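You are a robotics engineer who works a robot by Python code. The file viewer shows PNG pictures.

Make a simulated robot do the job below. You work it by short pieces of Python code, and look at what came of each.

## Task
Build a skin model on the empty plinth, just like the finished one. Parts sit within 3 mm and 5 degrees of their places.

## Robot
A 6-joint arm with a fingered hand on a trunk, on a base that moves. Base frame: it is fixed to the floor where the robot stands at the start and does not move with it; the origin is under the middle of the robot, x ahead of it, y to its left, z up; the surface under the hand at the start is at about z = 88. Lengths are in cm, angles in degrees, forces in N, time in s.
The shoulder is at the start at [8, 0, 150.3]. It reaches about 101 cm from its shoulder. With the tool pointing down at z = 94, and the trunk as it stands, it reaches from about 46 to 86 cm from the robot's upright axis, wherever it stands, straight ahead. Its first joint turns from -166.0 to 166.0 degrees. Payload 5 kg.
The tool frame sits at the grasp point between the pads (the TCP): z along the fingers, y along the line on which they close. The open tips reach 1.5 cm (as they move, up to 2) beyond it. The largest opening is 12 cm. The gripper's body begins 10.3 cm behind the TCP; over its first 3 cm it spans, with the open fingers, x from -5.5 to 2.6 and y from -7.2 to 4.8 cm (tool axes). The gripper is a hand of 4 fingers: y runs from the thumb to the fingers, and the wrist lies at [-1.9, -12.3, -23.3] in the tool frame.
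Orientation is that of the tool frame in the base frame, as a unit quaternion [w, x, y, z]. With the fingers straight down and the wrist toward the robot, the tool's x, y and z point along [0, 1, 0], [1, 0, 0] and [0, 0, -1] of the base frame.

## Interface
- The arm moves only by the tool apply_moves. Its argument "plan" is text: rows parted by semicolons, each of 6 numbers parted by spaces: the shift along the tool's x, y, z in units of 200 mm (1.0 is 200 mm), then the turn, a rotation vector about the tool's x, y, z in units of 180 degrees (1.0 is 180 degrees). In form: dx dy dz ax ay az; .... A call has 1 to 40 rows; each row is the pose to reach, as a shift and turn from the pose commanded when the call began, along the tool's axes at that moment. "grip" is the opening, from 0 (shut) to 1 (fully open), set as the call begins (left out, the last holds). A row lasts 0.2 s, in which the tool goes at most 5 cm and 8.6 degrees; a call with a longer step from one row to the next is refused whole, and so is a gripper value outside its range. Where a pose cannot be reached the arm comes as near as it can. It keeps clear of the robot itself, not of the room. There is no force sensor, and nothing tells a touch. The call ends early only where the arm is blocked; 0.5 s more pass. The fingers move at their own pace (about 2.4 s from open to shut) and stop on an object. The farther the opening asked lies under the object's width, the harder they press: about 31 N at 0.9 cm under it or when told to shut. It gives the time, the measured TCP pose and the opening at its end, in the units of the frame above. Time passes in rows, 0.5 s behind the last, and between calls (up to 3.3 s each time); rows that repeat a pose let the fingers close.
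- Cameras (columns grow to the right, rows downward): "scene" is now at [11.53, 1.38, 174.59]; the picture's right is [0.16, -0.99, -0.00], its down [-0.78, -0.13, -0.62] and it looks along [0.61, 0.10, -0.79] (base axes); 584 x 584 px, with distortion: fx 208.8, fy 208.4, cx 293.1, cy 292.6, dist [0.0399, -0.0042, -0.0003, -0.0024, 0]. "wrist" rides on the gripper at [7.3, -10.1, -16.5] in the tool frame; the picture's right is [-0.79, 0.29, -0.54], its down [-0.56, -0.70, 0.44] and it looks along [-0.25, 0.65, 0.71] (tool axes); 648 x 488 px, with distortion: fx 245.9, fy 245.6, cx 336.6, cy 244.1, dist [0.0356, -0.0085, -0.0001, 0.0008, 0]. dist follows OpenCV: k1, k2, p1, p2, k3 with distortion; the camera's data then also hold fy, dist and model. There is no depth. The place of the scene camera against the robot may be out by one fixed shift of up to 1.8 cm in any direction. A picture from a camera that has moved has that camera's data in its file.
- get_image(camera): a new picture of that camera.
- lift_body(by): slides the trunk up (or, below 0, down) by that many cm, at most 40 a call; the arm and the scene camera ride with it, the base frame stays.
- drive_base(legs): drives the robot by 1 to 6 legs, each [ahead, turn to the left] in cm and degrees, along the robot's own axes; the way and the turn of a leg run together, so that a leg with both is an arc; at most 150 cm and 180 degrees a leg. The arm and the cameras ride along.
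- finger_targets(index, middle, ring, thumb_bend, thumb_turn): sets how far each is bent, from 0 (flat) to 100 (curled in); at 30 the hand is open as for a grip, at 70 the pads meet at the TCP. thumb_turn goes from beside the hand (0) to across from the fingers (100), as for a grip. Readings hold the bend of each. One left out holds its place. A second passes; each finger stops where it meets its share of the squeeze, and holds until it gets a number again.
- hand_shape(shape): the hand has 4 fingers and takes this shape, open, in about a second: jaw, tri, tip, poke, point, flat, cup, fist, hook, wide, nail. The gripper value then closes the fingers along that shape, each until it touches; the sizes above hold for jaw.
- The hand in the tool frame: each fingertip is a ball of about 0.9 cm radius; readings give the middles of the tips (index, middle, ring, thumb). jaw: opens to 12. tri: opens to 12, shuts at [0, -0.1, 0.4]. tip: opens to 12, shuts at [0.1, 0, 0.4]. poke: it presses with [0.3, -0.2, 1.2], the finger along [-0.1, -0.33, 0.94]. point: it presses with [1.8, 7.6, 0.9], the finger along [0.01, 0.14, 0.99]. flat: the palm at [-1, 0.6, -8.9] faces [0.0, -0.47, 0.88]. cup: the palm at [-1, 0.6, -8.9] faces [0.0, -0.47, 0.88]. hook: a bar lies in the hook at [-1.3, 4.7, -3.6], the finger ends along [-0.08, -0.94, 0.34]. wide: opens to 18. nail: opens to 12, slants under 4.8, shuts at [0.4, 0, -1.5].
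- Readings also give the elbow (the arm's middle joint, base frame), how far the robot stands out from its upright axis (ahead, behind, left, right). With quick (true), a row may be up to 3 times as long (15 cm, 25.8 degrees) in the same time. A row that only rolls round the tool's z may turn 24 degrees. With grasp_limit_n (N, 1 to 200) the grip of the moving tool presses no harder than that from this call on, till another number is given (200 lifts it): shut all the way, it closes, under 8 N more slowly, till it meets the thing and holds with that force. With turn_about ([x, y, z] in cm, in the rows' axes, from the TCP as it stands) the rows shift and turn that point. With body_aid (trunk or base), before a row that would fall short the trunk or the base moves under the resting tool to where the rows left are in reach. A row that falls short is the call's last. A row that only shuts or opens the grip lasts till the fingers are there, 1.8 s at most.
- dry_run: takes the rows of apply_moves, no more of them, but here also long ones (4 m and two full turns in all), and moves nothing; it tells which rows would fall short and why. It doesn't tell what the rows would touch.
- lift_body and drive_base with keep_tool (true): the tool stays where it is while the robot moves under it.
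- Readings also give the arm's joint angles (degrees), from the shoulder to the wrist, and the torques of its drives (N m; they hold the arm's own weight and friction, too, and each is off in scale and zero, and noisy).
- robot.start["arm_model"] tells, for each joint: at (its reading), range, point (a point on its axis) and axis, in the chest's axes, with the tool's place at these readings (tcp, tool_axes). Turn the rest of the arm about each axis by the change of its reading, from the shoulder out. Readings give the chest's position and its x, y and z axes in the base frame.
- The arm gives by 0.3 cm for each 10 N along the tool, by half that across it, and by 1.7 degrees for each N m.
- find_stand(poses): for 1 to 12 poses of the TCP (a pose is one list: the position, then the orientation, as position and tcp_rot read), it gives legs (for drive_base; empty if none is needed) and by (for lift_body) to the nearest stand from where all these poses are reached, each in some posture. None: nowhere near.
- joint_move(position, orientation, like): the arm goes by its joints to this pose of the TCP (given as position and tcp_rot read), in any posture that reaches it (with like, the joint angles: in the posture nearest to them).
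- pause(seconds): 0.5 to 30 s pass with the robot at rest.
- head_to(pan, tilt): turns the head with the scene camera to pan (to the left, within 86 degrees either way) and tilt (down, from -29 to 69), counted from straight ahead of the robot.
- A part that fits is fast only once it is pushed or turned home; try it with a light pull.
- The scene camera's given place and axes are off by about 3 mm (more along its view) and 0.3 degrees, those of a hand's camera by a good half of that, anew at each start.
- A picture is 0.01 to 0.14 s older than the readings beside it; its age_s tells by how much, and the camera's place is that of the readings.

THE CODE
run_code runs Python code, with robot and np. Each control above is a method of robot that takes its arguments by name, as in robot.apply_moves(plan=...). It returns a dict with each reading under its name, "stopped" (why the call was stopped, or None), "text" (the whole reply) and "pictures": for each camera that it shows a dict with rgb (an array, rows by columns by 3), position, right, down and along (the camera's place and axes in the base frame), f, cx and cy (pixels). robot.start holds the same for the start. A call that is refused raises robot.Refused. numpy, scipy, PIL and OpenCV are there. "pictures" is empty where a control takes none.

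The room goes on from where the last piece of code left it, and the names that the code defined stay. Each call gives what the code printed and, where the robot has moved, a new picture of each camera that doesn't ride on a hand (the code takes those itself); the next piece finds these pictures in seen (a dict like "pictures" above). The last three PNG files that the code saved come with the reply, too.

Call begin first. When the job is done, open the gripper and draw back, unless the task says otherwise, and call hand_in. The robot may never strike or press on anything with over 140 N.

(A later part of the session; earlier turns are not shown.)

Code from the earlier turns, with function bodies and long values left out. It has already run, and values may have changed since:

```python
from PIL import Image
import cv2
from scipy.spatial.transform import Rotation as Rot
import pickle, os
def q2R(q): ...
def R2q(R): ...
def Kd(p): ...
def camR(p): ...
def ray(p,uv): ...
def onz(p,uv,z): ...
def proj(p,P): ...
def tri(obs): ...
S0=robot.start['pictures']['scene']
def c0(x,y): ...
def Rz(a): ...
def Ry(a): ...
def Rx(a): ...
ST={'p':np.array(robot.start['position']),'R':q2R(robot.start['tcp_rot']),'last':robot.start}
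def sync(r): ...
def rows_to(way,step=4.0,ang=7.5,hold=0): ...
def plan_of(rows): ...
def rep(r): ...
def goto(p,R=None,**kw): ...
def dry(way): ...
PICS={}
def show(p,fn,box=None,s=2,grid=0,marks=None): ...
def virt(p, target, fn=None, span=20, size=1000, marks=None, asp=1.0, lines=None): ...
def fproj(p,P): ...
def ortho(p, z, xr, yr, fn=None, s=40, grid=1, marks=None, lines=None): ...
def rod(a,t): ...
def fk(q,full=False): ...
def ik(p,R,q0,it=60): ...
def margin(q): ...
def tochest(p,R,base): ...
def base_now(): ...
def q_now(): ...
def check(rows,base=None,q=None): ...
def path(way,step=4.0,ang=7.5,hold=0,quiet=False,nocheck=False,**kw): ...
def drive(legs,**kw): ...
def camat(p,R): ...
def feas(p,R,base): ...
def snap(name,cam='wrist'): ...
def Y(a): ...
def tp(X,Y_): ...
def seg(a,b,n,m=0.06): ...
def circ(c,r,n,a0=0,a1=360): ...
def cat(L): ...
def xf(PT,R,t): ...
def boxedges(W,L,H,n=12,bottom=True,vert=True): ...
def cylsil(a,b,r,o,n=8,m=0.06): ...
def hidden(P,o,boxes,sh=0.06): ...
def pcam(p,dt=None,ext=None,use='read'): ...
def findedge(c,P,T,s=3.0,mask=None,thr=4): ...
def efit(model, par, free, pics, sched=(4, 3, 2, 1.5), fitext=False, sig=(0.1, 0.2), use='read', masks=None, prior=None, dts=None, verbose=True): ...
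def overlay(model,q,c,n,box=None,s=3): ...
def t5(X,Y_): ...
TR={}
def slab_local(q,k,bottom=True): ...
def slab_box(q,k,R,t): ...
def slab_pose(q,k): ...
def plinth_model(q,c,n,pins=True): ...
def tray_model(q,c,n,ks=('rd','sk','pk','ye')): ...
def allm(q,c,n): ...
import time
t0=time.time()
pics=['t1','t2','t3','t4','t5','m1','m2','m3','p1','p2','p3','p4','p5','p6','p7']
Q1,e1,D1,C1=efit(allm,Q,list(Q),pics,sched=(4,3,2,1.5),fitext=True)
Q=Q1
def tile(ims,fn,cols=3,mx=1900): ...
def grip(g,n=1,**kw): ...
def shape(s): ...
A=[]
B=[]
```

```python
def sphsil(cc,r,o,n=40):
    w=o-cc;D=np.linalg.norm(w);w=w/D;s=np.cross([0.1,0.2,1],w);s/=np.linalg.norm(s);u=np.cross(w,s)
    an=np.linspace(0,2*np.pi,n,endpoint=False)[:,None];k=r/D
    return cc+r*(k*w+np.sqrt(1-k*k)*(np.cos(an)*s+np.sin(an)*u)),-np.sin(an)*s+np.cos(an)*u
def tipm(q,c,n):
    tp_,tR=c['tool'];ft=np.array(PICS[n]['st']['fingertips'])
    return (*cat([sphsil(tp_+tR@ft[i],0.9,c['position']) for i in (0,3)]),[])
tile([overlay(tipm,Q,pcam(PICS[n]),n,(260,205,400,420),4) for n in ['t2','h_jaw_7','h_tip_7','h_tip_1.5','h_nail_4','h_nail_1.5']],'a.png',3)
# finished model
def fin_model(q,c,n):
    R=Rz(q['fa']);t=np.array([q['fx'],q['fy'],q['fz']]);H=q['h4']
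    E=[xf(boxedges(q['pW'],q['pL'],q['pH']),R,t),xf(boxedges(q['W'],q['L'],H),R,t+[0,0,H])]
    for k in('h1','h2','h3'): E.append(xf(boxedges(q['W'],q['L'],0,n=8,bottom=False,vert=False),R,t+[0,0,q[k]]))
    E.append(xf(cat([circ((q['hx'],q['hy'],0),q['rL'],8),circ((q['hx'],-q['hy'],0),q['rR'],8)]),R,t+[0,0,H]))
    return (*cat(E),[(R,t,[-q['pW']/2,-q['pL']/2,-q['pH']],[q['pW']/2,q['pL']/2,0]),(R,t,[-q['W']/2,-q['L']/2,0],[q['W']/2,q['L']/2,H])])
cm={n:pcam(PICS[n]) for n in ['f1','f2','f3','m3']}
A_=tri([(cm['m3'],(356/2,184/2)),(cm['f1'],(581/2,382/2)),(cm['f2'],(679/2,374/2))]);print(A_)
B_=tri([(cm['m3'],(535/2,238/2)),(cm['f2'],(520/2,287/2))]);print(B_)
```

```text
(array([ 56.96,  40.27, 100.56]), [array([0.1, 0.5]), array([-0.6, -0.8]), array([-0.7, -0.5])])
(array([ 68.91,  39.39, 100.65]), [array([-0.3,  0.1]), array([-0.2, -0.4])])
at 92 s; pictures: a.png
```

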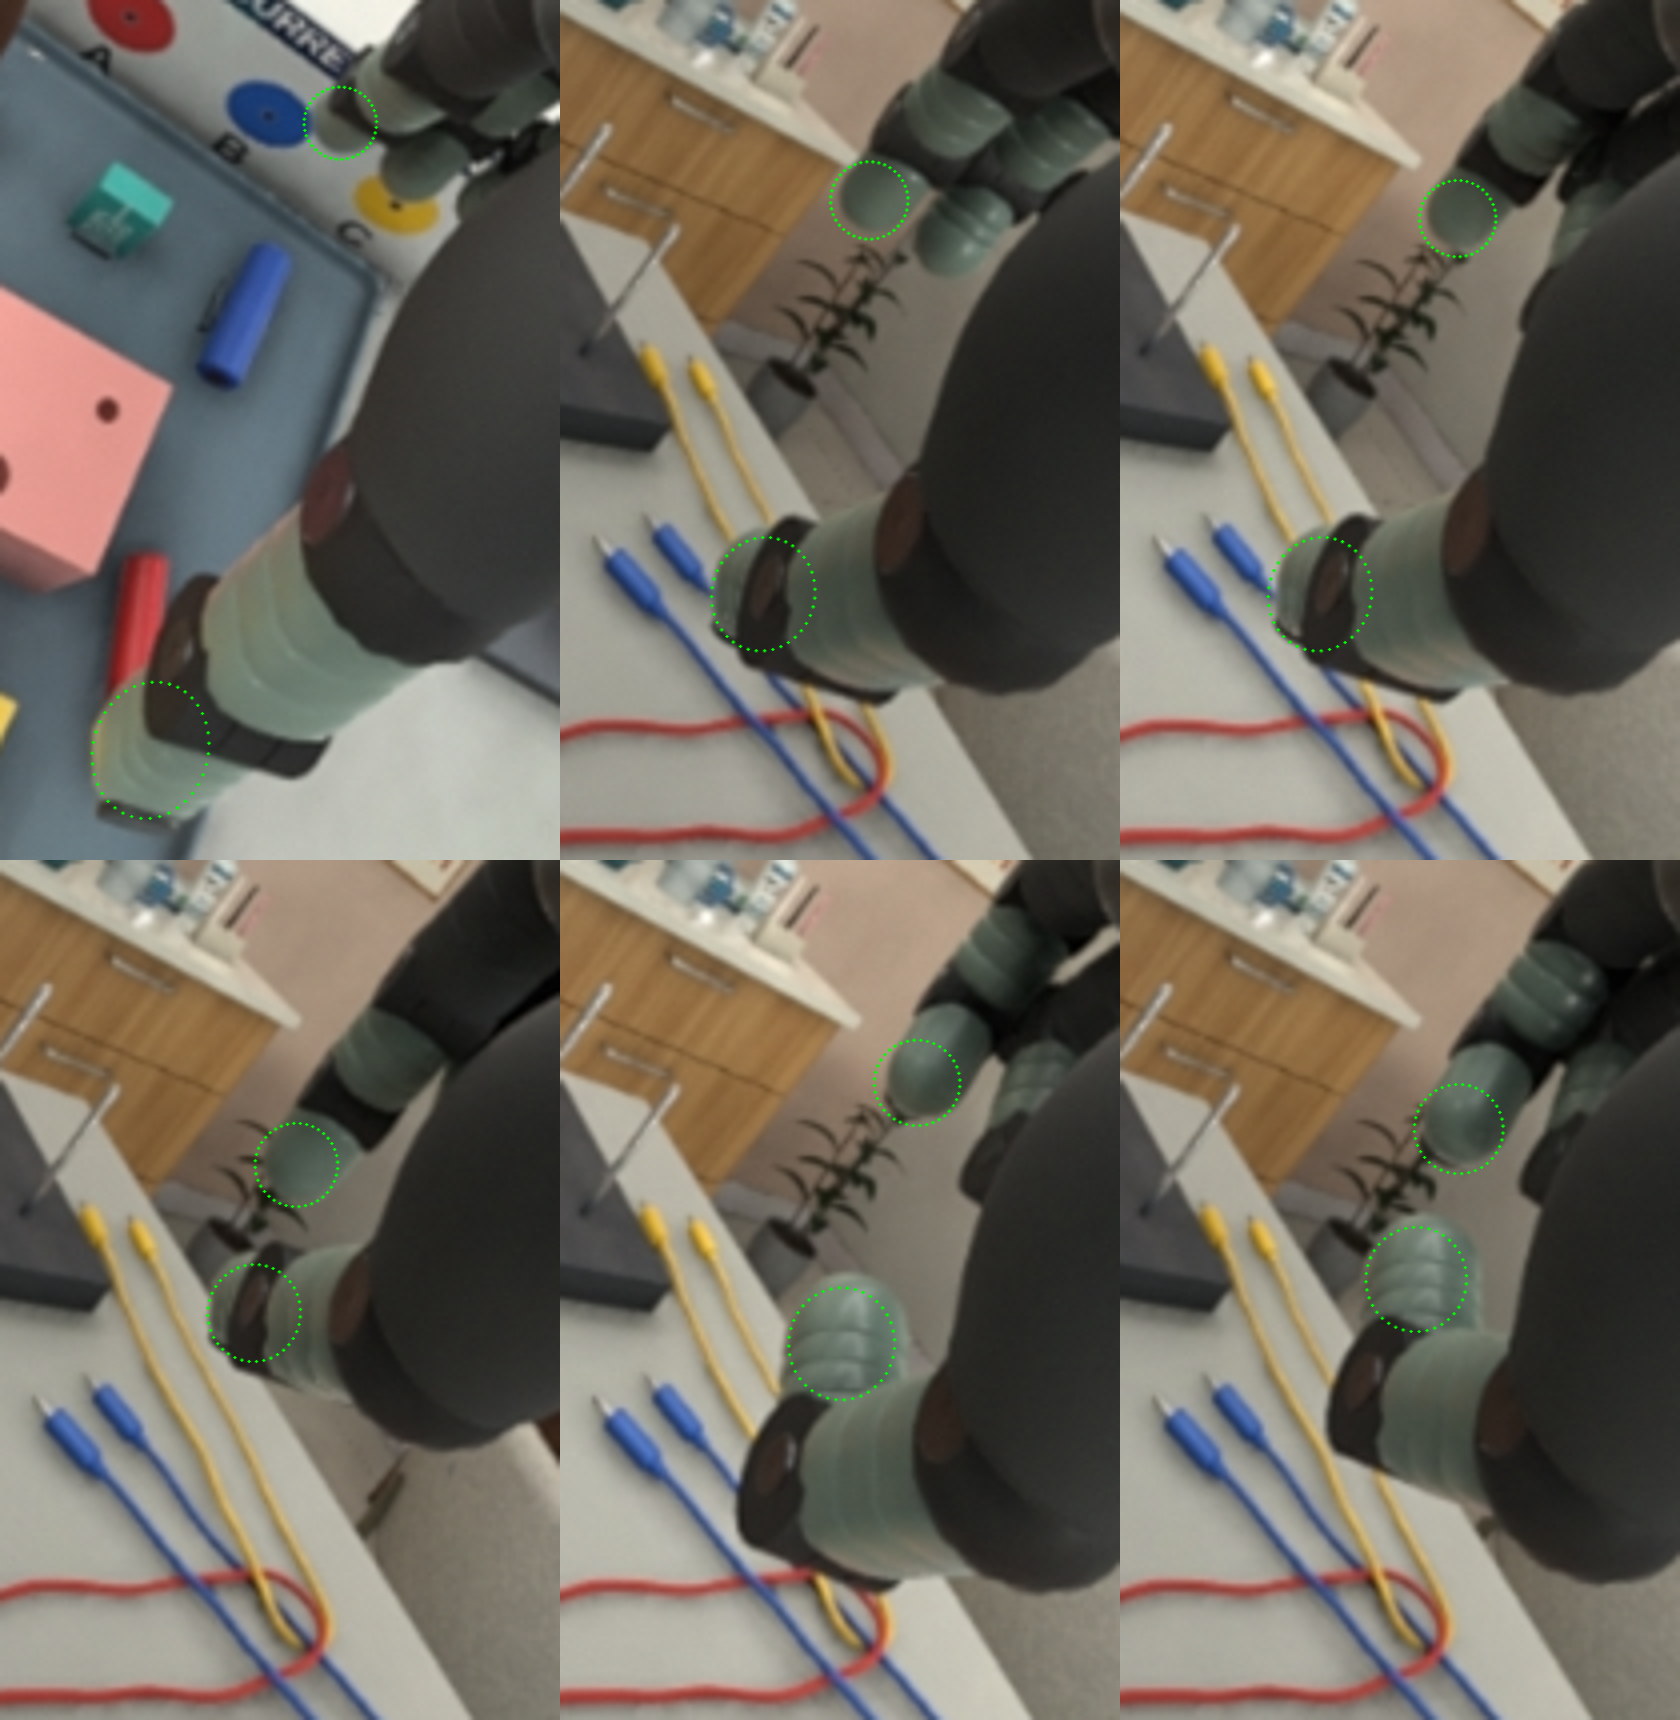

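```python
d=B_[0]-A_[0];an=np.degrees(np.arctan2(d[1],d[0]))-90;m=(A_[0]+B_[0])/2-Rz(an)@[1.2,0,0]
Q.update(fa=an,fx=m[0],fy=m[1],fz=90.7,h1=1.6,h2=4.4,h3=8.7,h4=9.9,phL=9.8,phR=9.7)
def allm2(q,c,n): return plinth_model(q,c,n) if n[0] in 'ph' else fin_model(q,c,n)
pics=['m3','f1','f2','f3','p1','p3','p4','p5','p6','p7','h_jaw_12']
t0=time.time()
Q2,e2,D2,C2=efit(allm2,Q,['fa','fx','fy','fz','h1','h2','h3','h4','pa','px','py','pz','pH','phL','phR','prL','prR'],pics,sched=(3,2,1.5),fitext=True,sig=(0.06,0.1),dts=D1)
print(time.time()-t0)
def facerect(c,O,ex,ez,ur,vr,s=50):
    us=np.arange(ur[0],ur[1],1/s);vs=np.arange(vr[1],vr[0],-1/s);U,Vv=np.meshgrid(us,vs)
    P=O+U[...,None]*ex+Vv[...,None]*ez;m=fproj(c,P.reshape(-1,3)).reshape(*U.shape,2).astype(np.float32)
    im=cv2.remap(c['rgb'],m[...,0],m[...,1],cv2.INTER_CUBIC)
    for u in np.arange(np.ceil(ur[0]),ur[1]): X=int((u-ur[0])*s);cv2.line(im,(X,0),(X,10),(255,0,255),1);cv2.putText(im,'%g'%u,(X-5,22),0,.4,(255,0,255),1)
    for v in np.arange(np.ceil(vr[0]),vr[1]): X=int((vr[1]-v)*s);cv2.line(im,(0,X),(10,X),(255,0,255),1);cv2.putText(im,'%g'%v,(12,X+4),0,.4,(255,0,255),1)
    return im
R=Rz(Q2['fa']);O=np.array([Q2['fx'],Q2['fy'],Q2['fz']])+R@[-2.8,0,0]
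tile([facerect(C2[n],O,R@[0,-1,0],np.array([0,0,1.]),(-9,9),(-1,17)) for n in('f2','f3')],'a.png',2)
tile([overlay(allm2,Q2,C2[n],n) for n in ['m3','f3','p4','h_jaw_12']],'b.png',2)
```

```text
fa=-94.08(0.13) fx=63.05(0.04) fy=40.98(0.05) fz=90.60(0.13) h1=1.72(0.02) h2=4.59(0.02) h3=8.80(0.02) h4=9.98(0.02) pa=-4.08(0.12) px=87.30(0.04) py=53.78(0.04) pz=90.64(0.13) pH=2.25(0.02) phL=9.32(0.04) phR=9.64(0.06) prL=0.39(0.01) prR=0.28(0.01)
ext [-0.1   0.18  0.05  0.23 -0.07  0.04] [0.06 0.05 0.13 0.06 0.05 0.1 ]
m3 259 mad 0.15 [ 0.03 -0.03 -0.02 -0.07 -0.11 -0.06]
f1 206 mad 0.13 [-0.03  0.03  0.02  0.04 -0.02  0.01]
f2 219 mad 0.17 [ 0.03 -0.    0.02  0.04 -0.05  0.03]
f3 252 mad 0.18 [-0.03  0.   -0.02  0.1  -0.03  0.  ]
p1 141 mad 0.15 [-0.03 -0.    0.    0.    0.01 -0.03]
p3 136 mad 0.11 [-0.07  0.11 -0.04  0.08  0.09  0.05]
p4 132 mad 0.08 [-0.05 -0.03 -0.01 -0.02  0.05 -0.02]
p5 105 mad 0.08 [ 0.03 -0.05 -0.03 -0.04 -0.01  0.01]
p6 112 mad 0.15 [ 0.05 -0.01  0.03  0.   -0.01  0.03]
p7 90 mad 0.12 [ 0.08 -0.02  0.04  0.   -0.09  0.01]
h_jaw_12 139 mad 0.21 [-0.01  0.01  0.02  0.07 -0.04  0.02]
58.6918466091156
at 92 s; pictures: a.png, b.png
```

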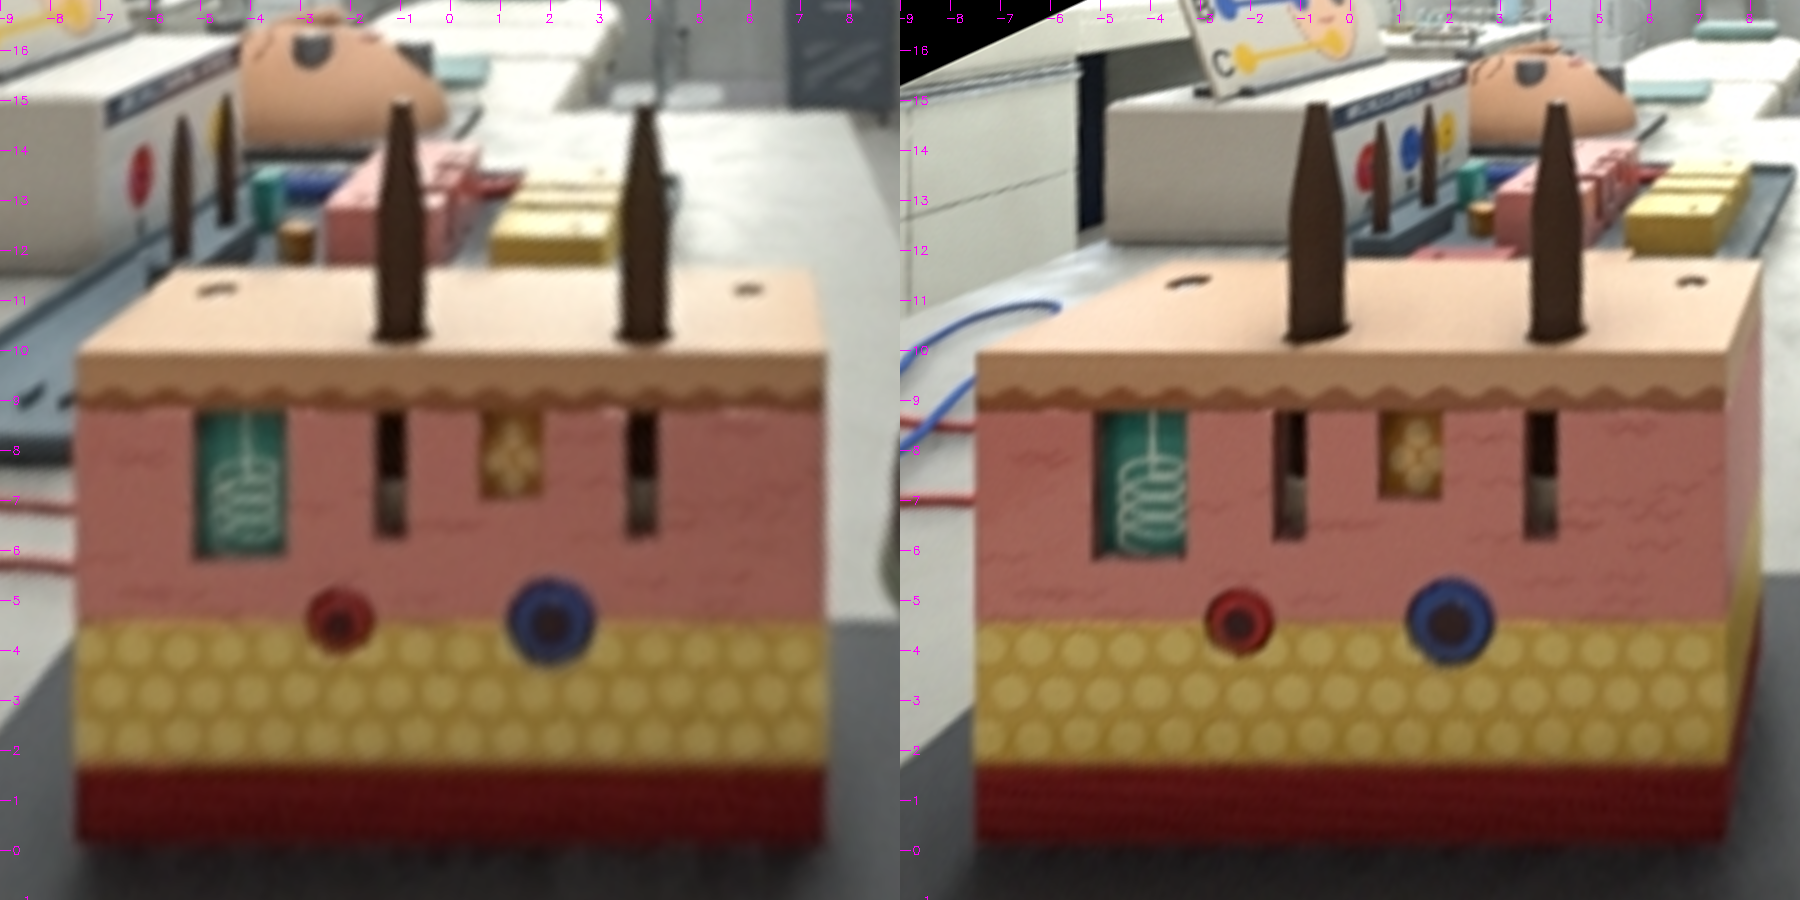

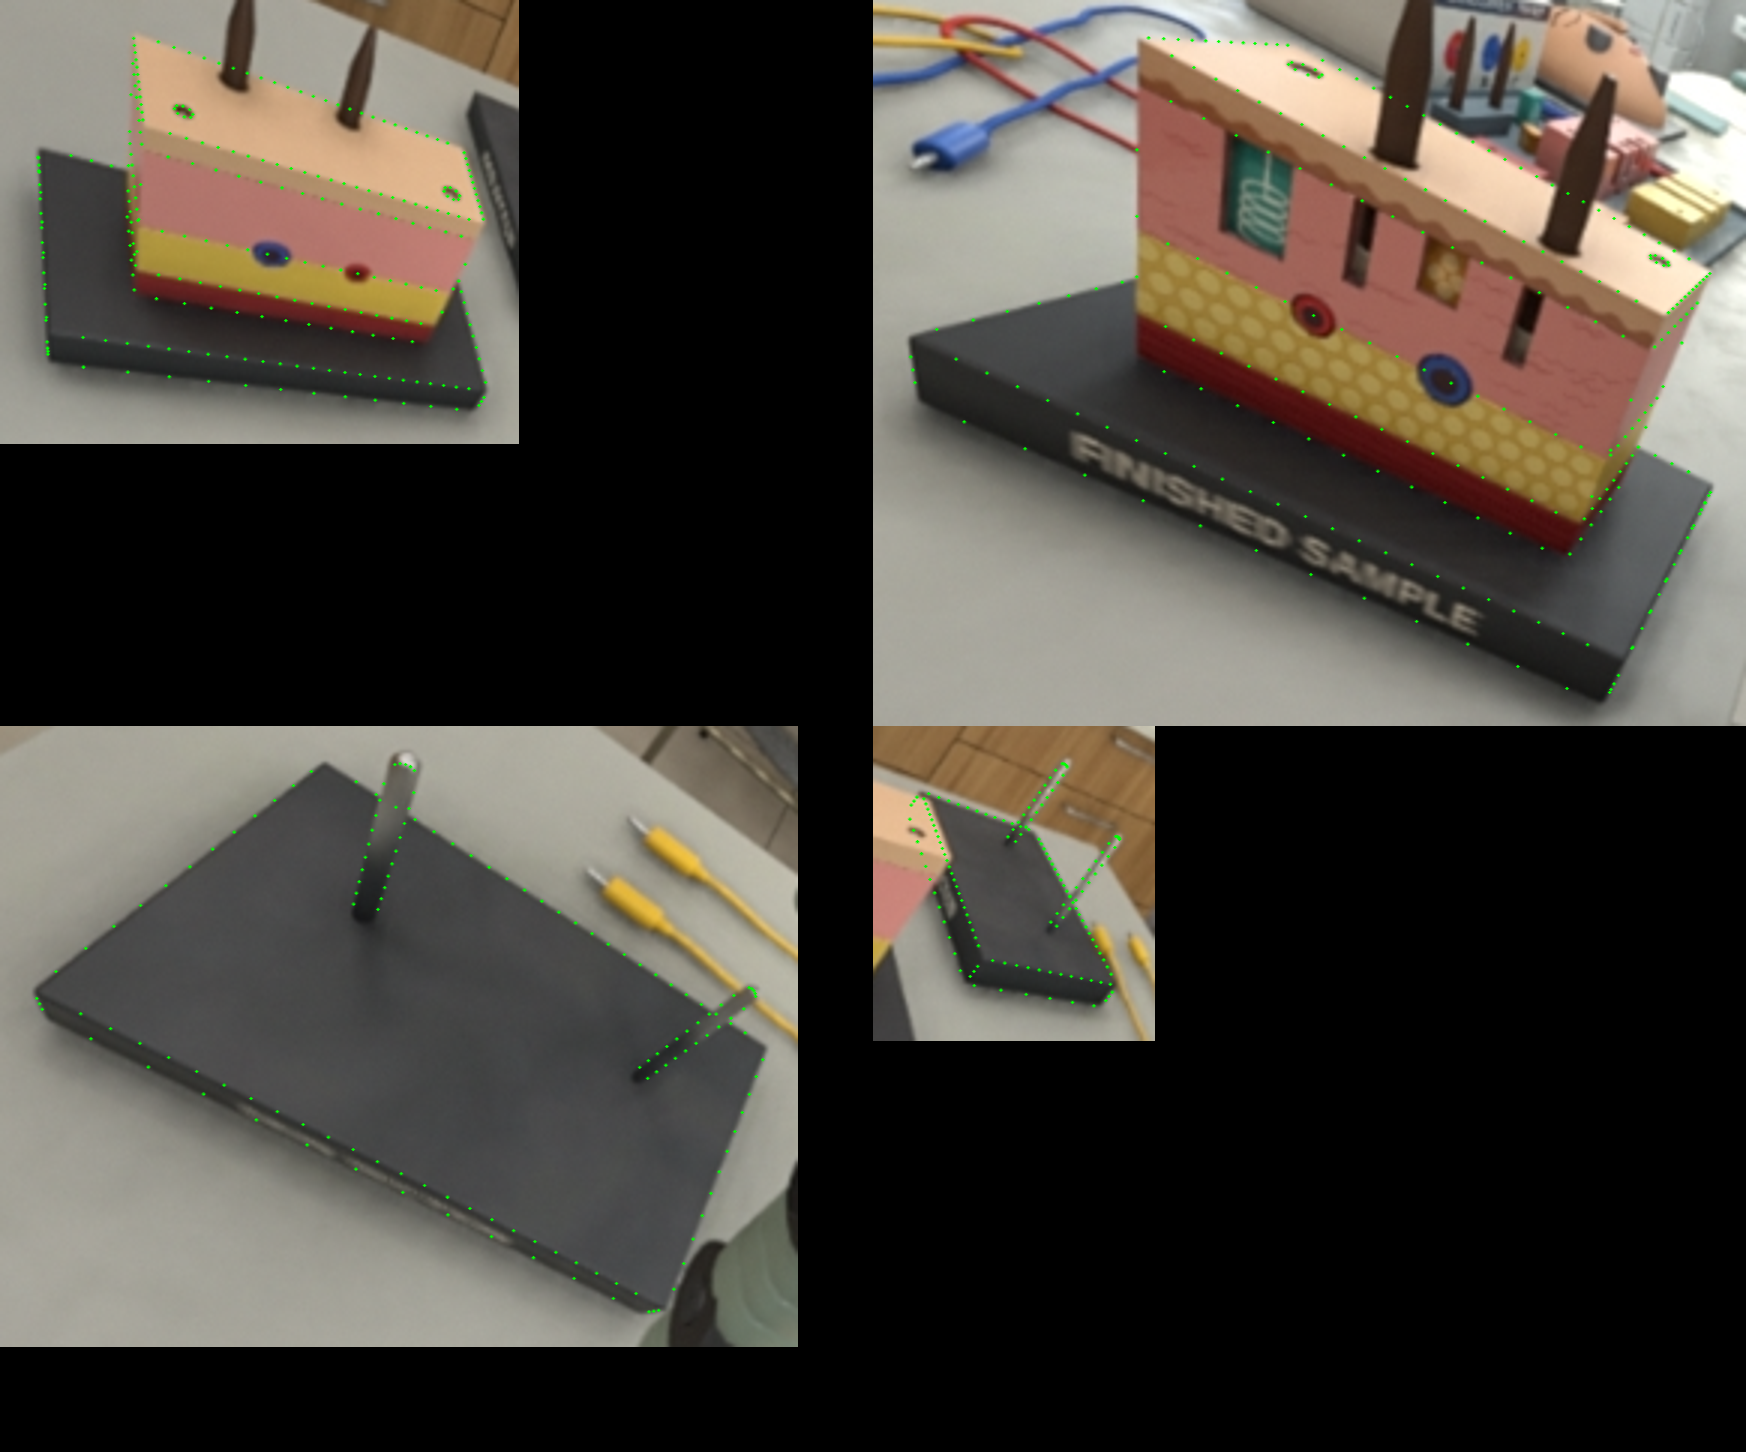

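```python
EXT=e2.copy();Q.update({k:Q2[k] for k in ['fa','fx','fy','fz','h1','h2','h3','h4','pa','px','py','pz','pH']});Q.update(phL=9.8,phR=9.8,prL=.37,prR=.27)
HT=[np.array([Q['fx'],Q['fy'],105.5])+Rz(Q['fa'])@[-1.85,y,0] for y in(1.2,-3.8)];print(HT)
def armpts(q,base):
    _,_,ax,pt=fk(q,True);Rb=Rz(base[2]);W=pt@Rb.T+[base[0],base[1],base[3]];a=ax@Rb.T
    return W[1],W[2],W[3]-a[3]*11,W[4]
def sd(p,a,b):
    t=np.clip((p-a)@(b-a)/((b-a)@(b-a)),0,1);return np.linalg.norm(a+t*(b-a)-p)
def clearance(q,base):
    s,e,f,w=armpts(q,base);return min(min(sd(h,s,e),sd(h,f,w)) for h in HT)
b=base_now()
for cz in(150.3,154,143):
  for P,yw in [([87.3,53.8,92],-4),([87.3,53.8,96],-4),([87.3,53.8,96],60),([87.3,53.8,96],-60)]:
    bb=(*b[:3],cz);m,q=feas(P,Y(yw),bb);print(cz,P,yw,m,np.round(armpts(q,bb)[1:],0).tolist(),round(clearance(q,bb),1))
show(PICS['sl'],'a.png',(380,330,584,530),5)
show(S0,'b.png',(330,270,560,460),5)
```

```text
[array([ 64.38,  42.74, 105.5 ]), array([ 59.4 ,  43.09, 105.5 ])]
150.3 [87.3, 53.8, 92] -4 41 [[45.0, 38.0, 122.0], [44.0, 38.0, 119.0], [75.0, 53.0, 115.0]] 11.7
150.3 [87.3, 53.8, 96] -4 50 [[44.0, 38.0, 122.0], [44.0, 38.0, 118.0], [75.0, 53.0, 119.0]] 13.2
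150.3 [87.3, 53.8, 96] 60 30 [[51.0, 34.0, 128.0], [50.0, 34.0, 124.0], [83.0, 42.0, 119.0]] 16.8
150.3 [87.3, 53.8, 96] -60 None [[51.0, 45.0, 137.0], [49.0, 45.0, 133.0], [76.0, 61.0, 121.0]] 23.7
154 [87.3, 53.8, 92] -4 27 [[46.0, 39.0, 128.0], [45.0, 38.0, 124.0], [75.0, 53.0, 115.0]] 13.9
154 [87.3, 53.8, 96] -4 42 [[45.0, 38.0, 126.0], [44.0, 38.0, 122.0], [75.0, 53.0, 119.0]] 15.4
154 [87.3, 53.8, 96] 60 None [[52.0, 34.0, 134.0], [51.0, 34.0, 130.0], [82.0, 42.0, 119.0]] 19.4
154 [87.3, 53.8, 96] -60 None [[50.0, 45.0, 140.0], [49.0, 44.0, 136.0], [75.0, 61.0, 122.0]] 24.6
143 [87.3, 53.8, 92] -4 49 [[44.0, 38.0, 114.0], [45.0, 38.0, 111.0], [75.0, 53.0, 115.0]] 7.4
143 [87.3, 53.8, 96] -4 43 [[44.0, 38.0, 115.0], [45.0, 38.0, 111.0], [75.0, 53.0, 119.0]] 9.1
143 [87.3, 53.8, 96] 60 44 [[50.0, 33.0, 119.0], [50.0, 33.0, 115.0], [83.0, 42.0, 119.0]] 12.6
143 [87.3, 53.8, 96] -60 None [[51.0, 46.0, 132.0], [50.0, 45.0, 128.0], [78.0, 63.0, 120.0]] 21.4
at 92 s; pictures: a.png, b.png
```

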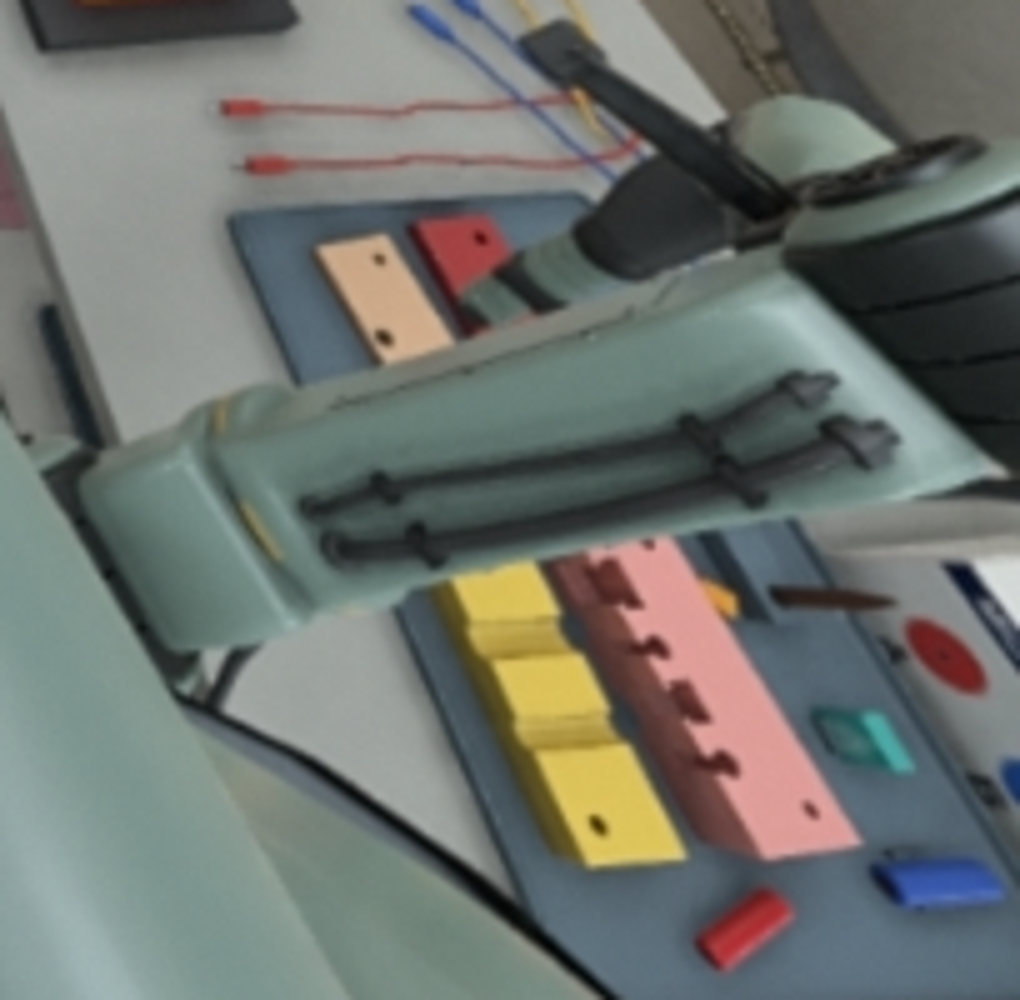

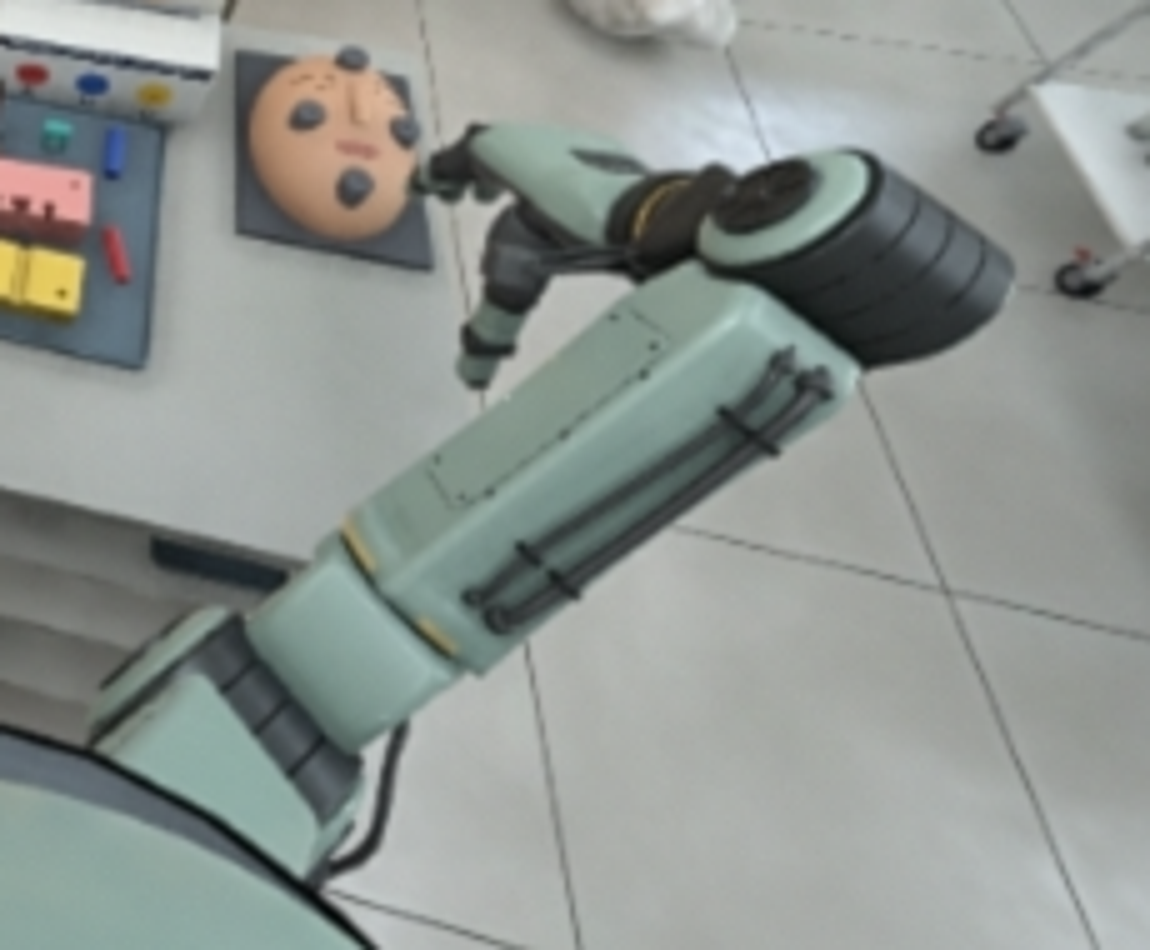

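```python
def check(rows,base=None,q=None):
    base=base or base_now(); q=q_now() if q is None else q; worst=99; cl=99
    for i,(p,R) in enumerate(rows):
        q,e=ik(*tochest(p,R,base),q); m=margin(q); c=clearance(q,base)
        if e>0.1 or m<0.5 or c<9: return False,(i,len(rows),p,np.round(q),e,c)
        worst=min(worst,m);cl=min(cl,c)
    return True,(worst,np.round(q),cl)
def blend(g=1.0):
    r=ST['last'];ST['p']=ST['p']+g*(np.array(r['position'])-ST['p'])
    rv=Rot.from_matrix(q2R(r['tcp_rot'])@ST['R'].T).as_rotvec();ST['R']=Rot.from_rotvec(g*rv).as_matrix()@ST['R']
def pm(p,R=None,n=2,**kw):
    R=ST['R'] if R is None else R;p=np.array(p,float)
    r=goto(p,R,quiet=True,**kw)
    for k in range(n):
        e=np.linalg.norm(np.array(r['position'])-p);a=np.degrees(Rot.from_matrix(q2R(r['tcp_rot'])@R.T).magnitude())
        if e<0.09 and a<0.2: break
        blend(0.9 if k==0 else 0.6);r=goto(p,R,quiet=True,hold=1)
    rep(r);return r
shape('jaw');blend()
R=Y(-3);P=np.array([71.35,10.0,90.35])-R@[-1.36,6.94,0.49]
goto([66,12,104],R);pm(P+[0,0,2.0],R)
snap('k1');show('k1','a.png',(150,100,450,430),4)
c=pcam(PICS['k1']);Image.fromarray(overlay(tray_model,Q,c,'k1',(150,100,450,430),4)).save('a.png')
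```

```text
t 95.5 pos [66.1, 12.25, 103.89] err [ 0.1   0.25 -0.11] rot err [ 0.39 -0.42  0.08] w 11.78 stopped None
t 98.0 pos [64.42, 11.77, 92.91] err [-0.07  0.05  0.07] rot err [-0.32  0.01  0.16] w 11.78 stopped None
at 98 s; pictures: scene, a.png
```

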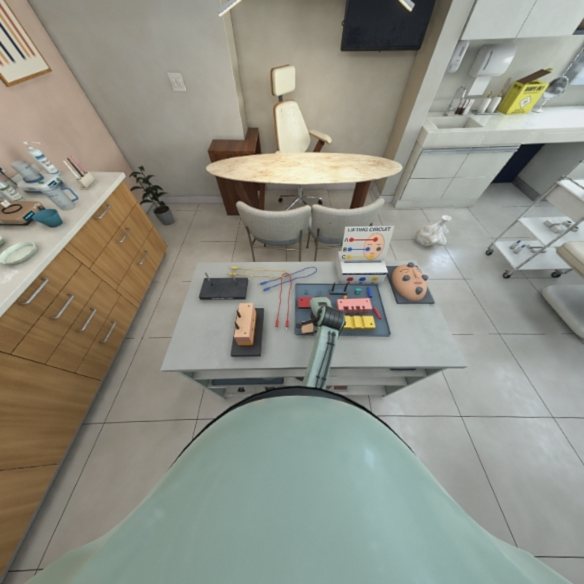

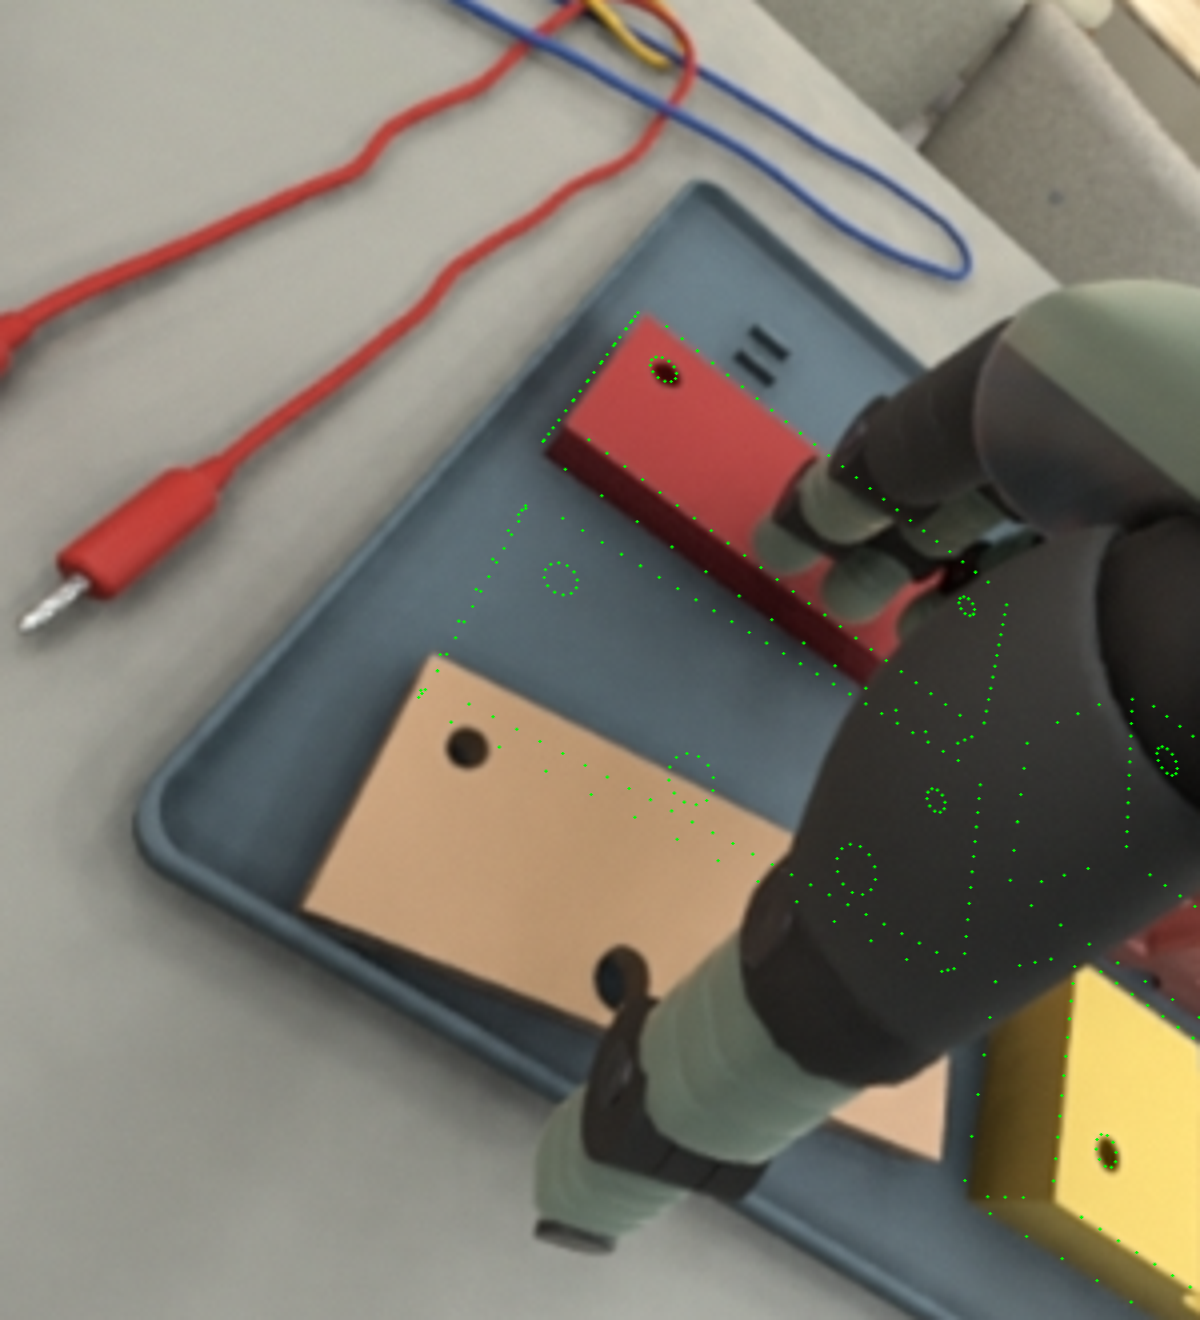

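```python
print(ST['last']['text'])
goto([65,11,101],None);blend(.5)
goto([67,2,101],Y(-4));snap('t6')
goto([68,-12,103],Y(-4));snap('t7')
tile([overlay(tray_model,Q,pcam(PICS[n]),n,(0,100,440,488),2.1) for n in('t6','t7')],'a.png',2)
```

```text
time: 98.0
position: [64.42, 11.77, 92.91]
tcp_rot: [0.002, 0.724, 0.689, -0.002]
width: 11.78
shape: jaw
bend: [31.0, 30.0, 30.0, 30.0, 97.0]
fingertips: [[0.83, 6.74, 0.5], [-1.49, 6.92, 0.46], [-3.56, 6.82, 0.03], [-0.02, -7.02, 0.12]]
joint angles: [18.0, -0.6, 0.0, 108.5, 12.3, -72.9, -20.0]
joint torques: [-0.77, 16.45, 0.78, 12.25, 0.8, 1.09, -0.12]
elbow: [21.21, 23.62, 109.67]
joints allow a turn about the tool's z of: [110.0, -90.0]
trunk travel left (down, up): [-78.2, 5.8]
robot x, y, heading: [9.94, 25.6, -4.8]
stands out: [64.6, 29.6, 33.8, 33.8]
chest position: [10.12, 25.65, 150.17]
chest axes: [[0.9963, -0.0855, 0.0], [0.0855, 0.9963, 0.0], [0.0, 0.0, 1.0]]
head pan, tilt: [0.0, 55.1]
t 99.0 pos [65.0, 11.06, 101.2] err [0.   0.06 0.2 ] rot err [ 0.33  0.32 -0.32] w 11.78 stopped None
t 100.1 pos [67.18, 1.74, 100.91] err [ 0.18 -0.26 -0.09] rot err [-0.07  0.41  0.19] w 11.78 stopped None
t 102.1 pos [67.93, -11.94, 103.12] err [-0.07  0.06  0.12] rot err [-0.07  0.41  0.19] w 11.78 stopped None
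at 102 s; pictures: scene, a.png
```

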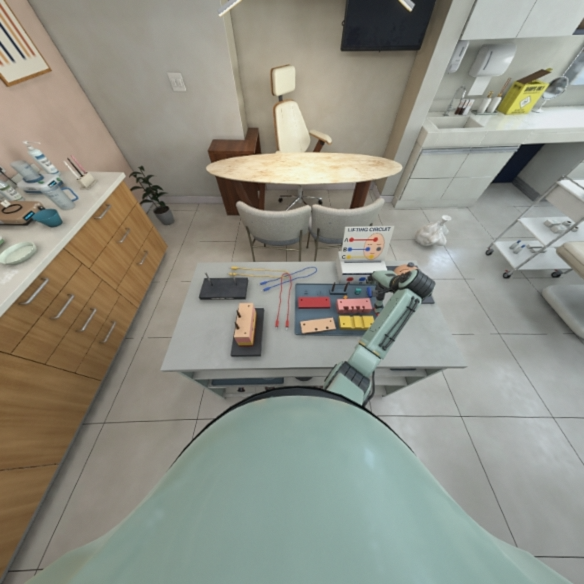

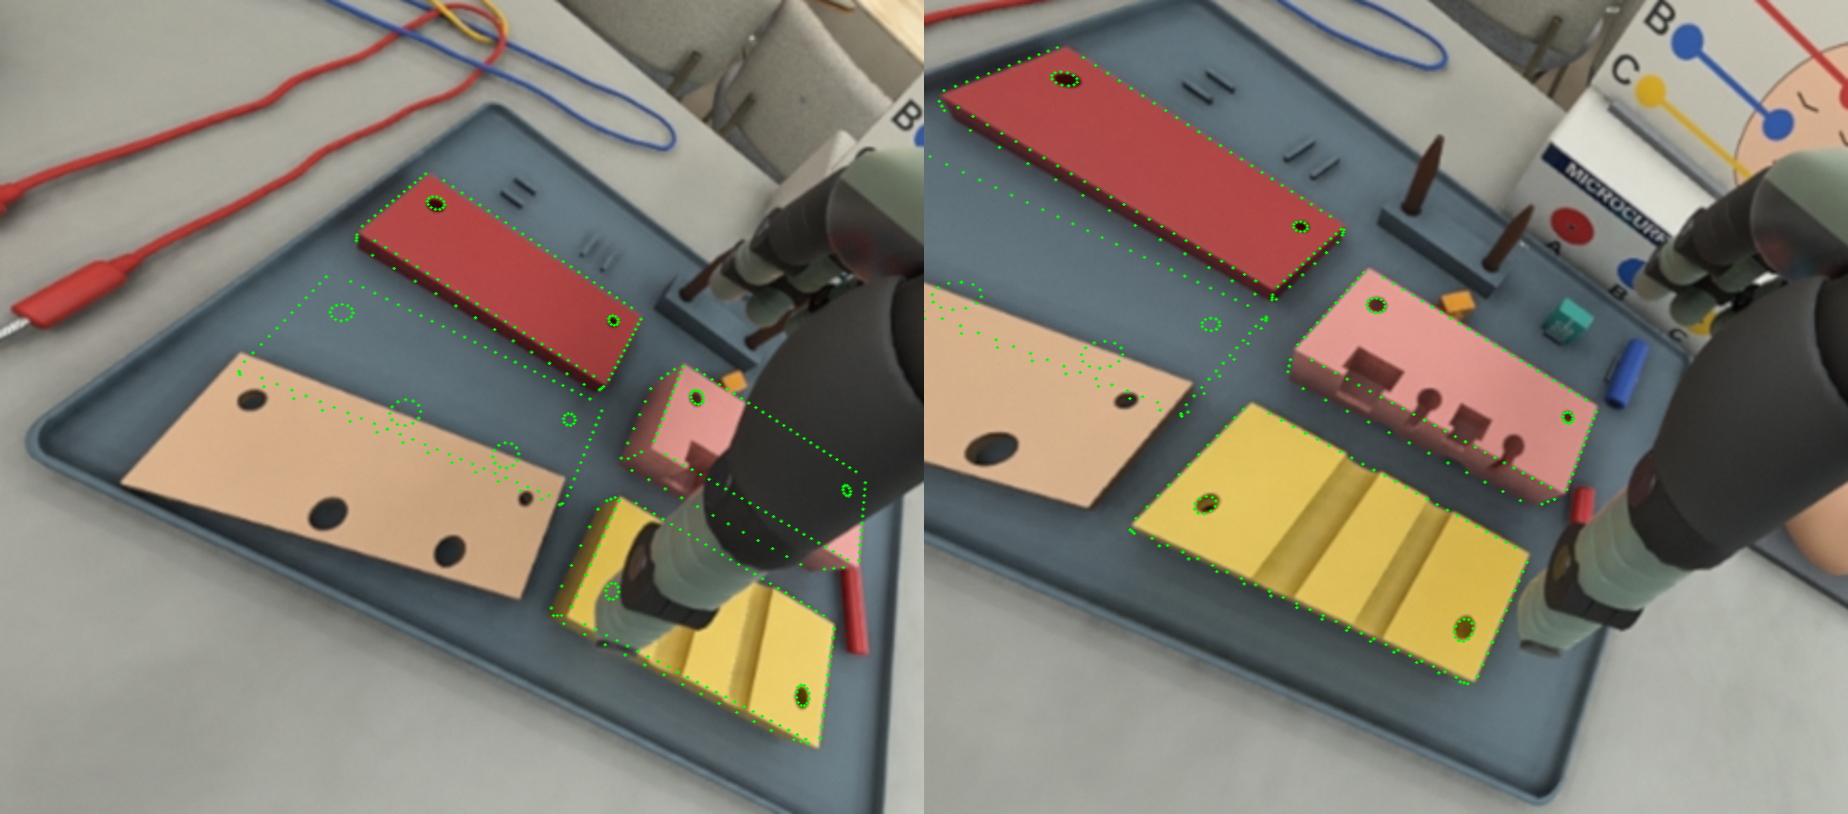

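```python
o=onz(pcam(PICS['t6']),[(252/2.1,100+400/2.1),(525/2.1,100+498/2.1)],89.9);print(o)
d=o[0]-o[1];an=np.degrees(np.arctan2(d[1],d[0]))-90;m=o.mean(0)-Rz(an)@[1.2,0,0];Q.update(ska=an,skx=m[0],sky=m[1])
Q,_,_,C=efit(tray_model,Q,['ska','skx','sky','rda','rdx','rdy','tz'],['t6','t7'],sched=(4,2,1.5),sig=(0.06,0.1))
goto([70,4,104],None)
shape('tri');r=grip(7.6/12,2);print(r['fingertips'])
R=Y(Q['rda']);Pc=np.array([Q['rdx'],Q['rdy'],0])
pm(Pc+[0,0,94],R)
snap('k2');Image.fromarray(overlay(tray_model,Q,pcam(PICS['k2']),'k2',(150,100,450,430),4)).save('a.png')
```

```text
[[63.84 16.36 89.9 ]
 [64.48  4.44 89.9 ]]
ska=3.06(0.08) skx=63.07(0.01) sky=10.37(0.01) rda=-4.08(0.09) rdx=75.14(0.02) rdy=10.42(0.01) tz=88.65(0.04)
t6 385 mad 0.09 [ 0.09 -0.    0.01  0.15 -0.03  0.09]
t7 403 mad 0.08 [-0.07  0.02 -0.01  0.05  0.07 -0.03]
t 103.6 pos [69.86, 3.82, 104.41] err [-0.14 -0.18  0.41] rot err [-0.4   0.26 -0.05] w 11.78 stopped None
[[1.09, 4.64, 0.58], [-1.09, 4.76, 0.53], [-3.25, -0.73, -6.55], [0.01, -4.76, 0.35]]
t 108.9 pos [75.1, 10.48, 93.91] err [-0.04  0.06 -0.09] rot err [-0.25 -0.07 -0.05] w 7.6 stopped None
at 109 s; pictures: scene, a.png
```

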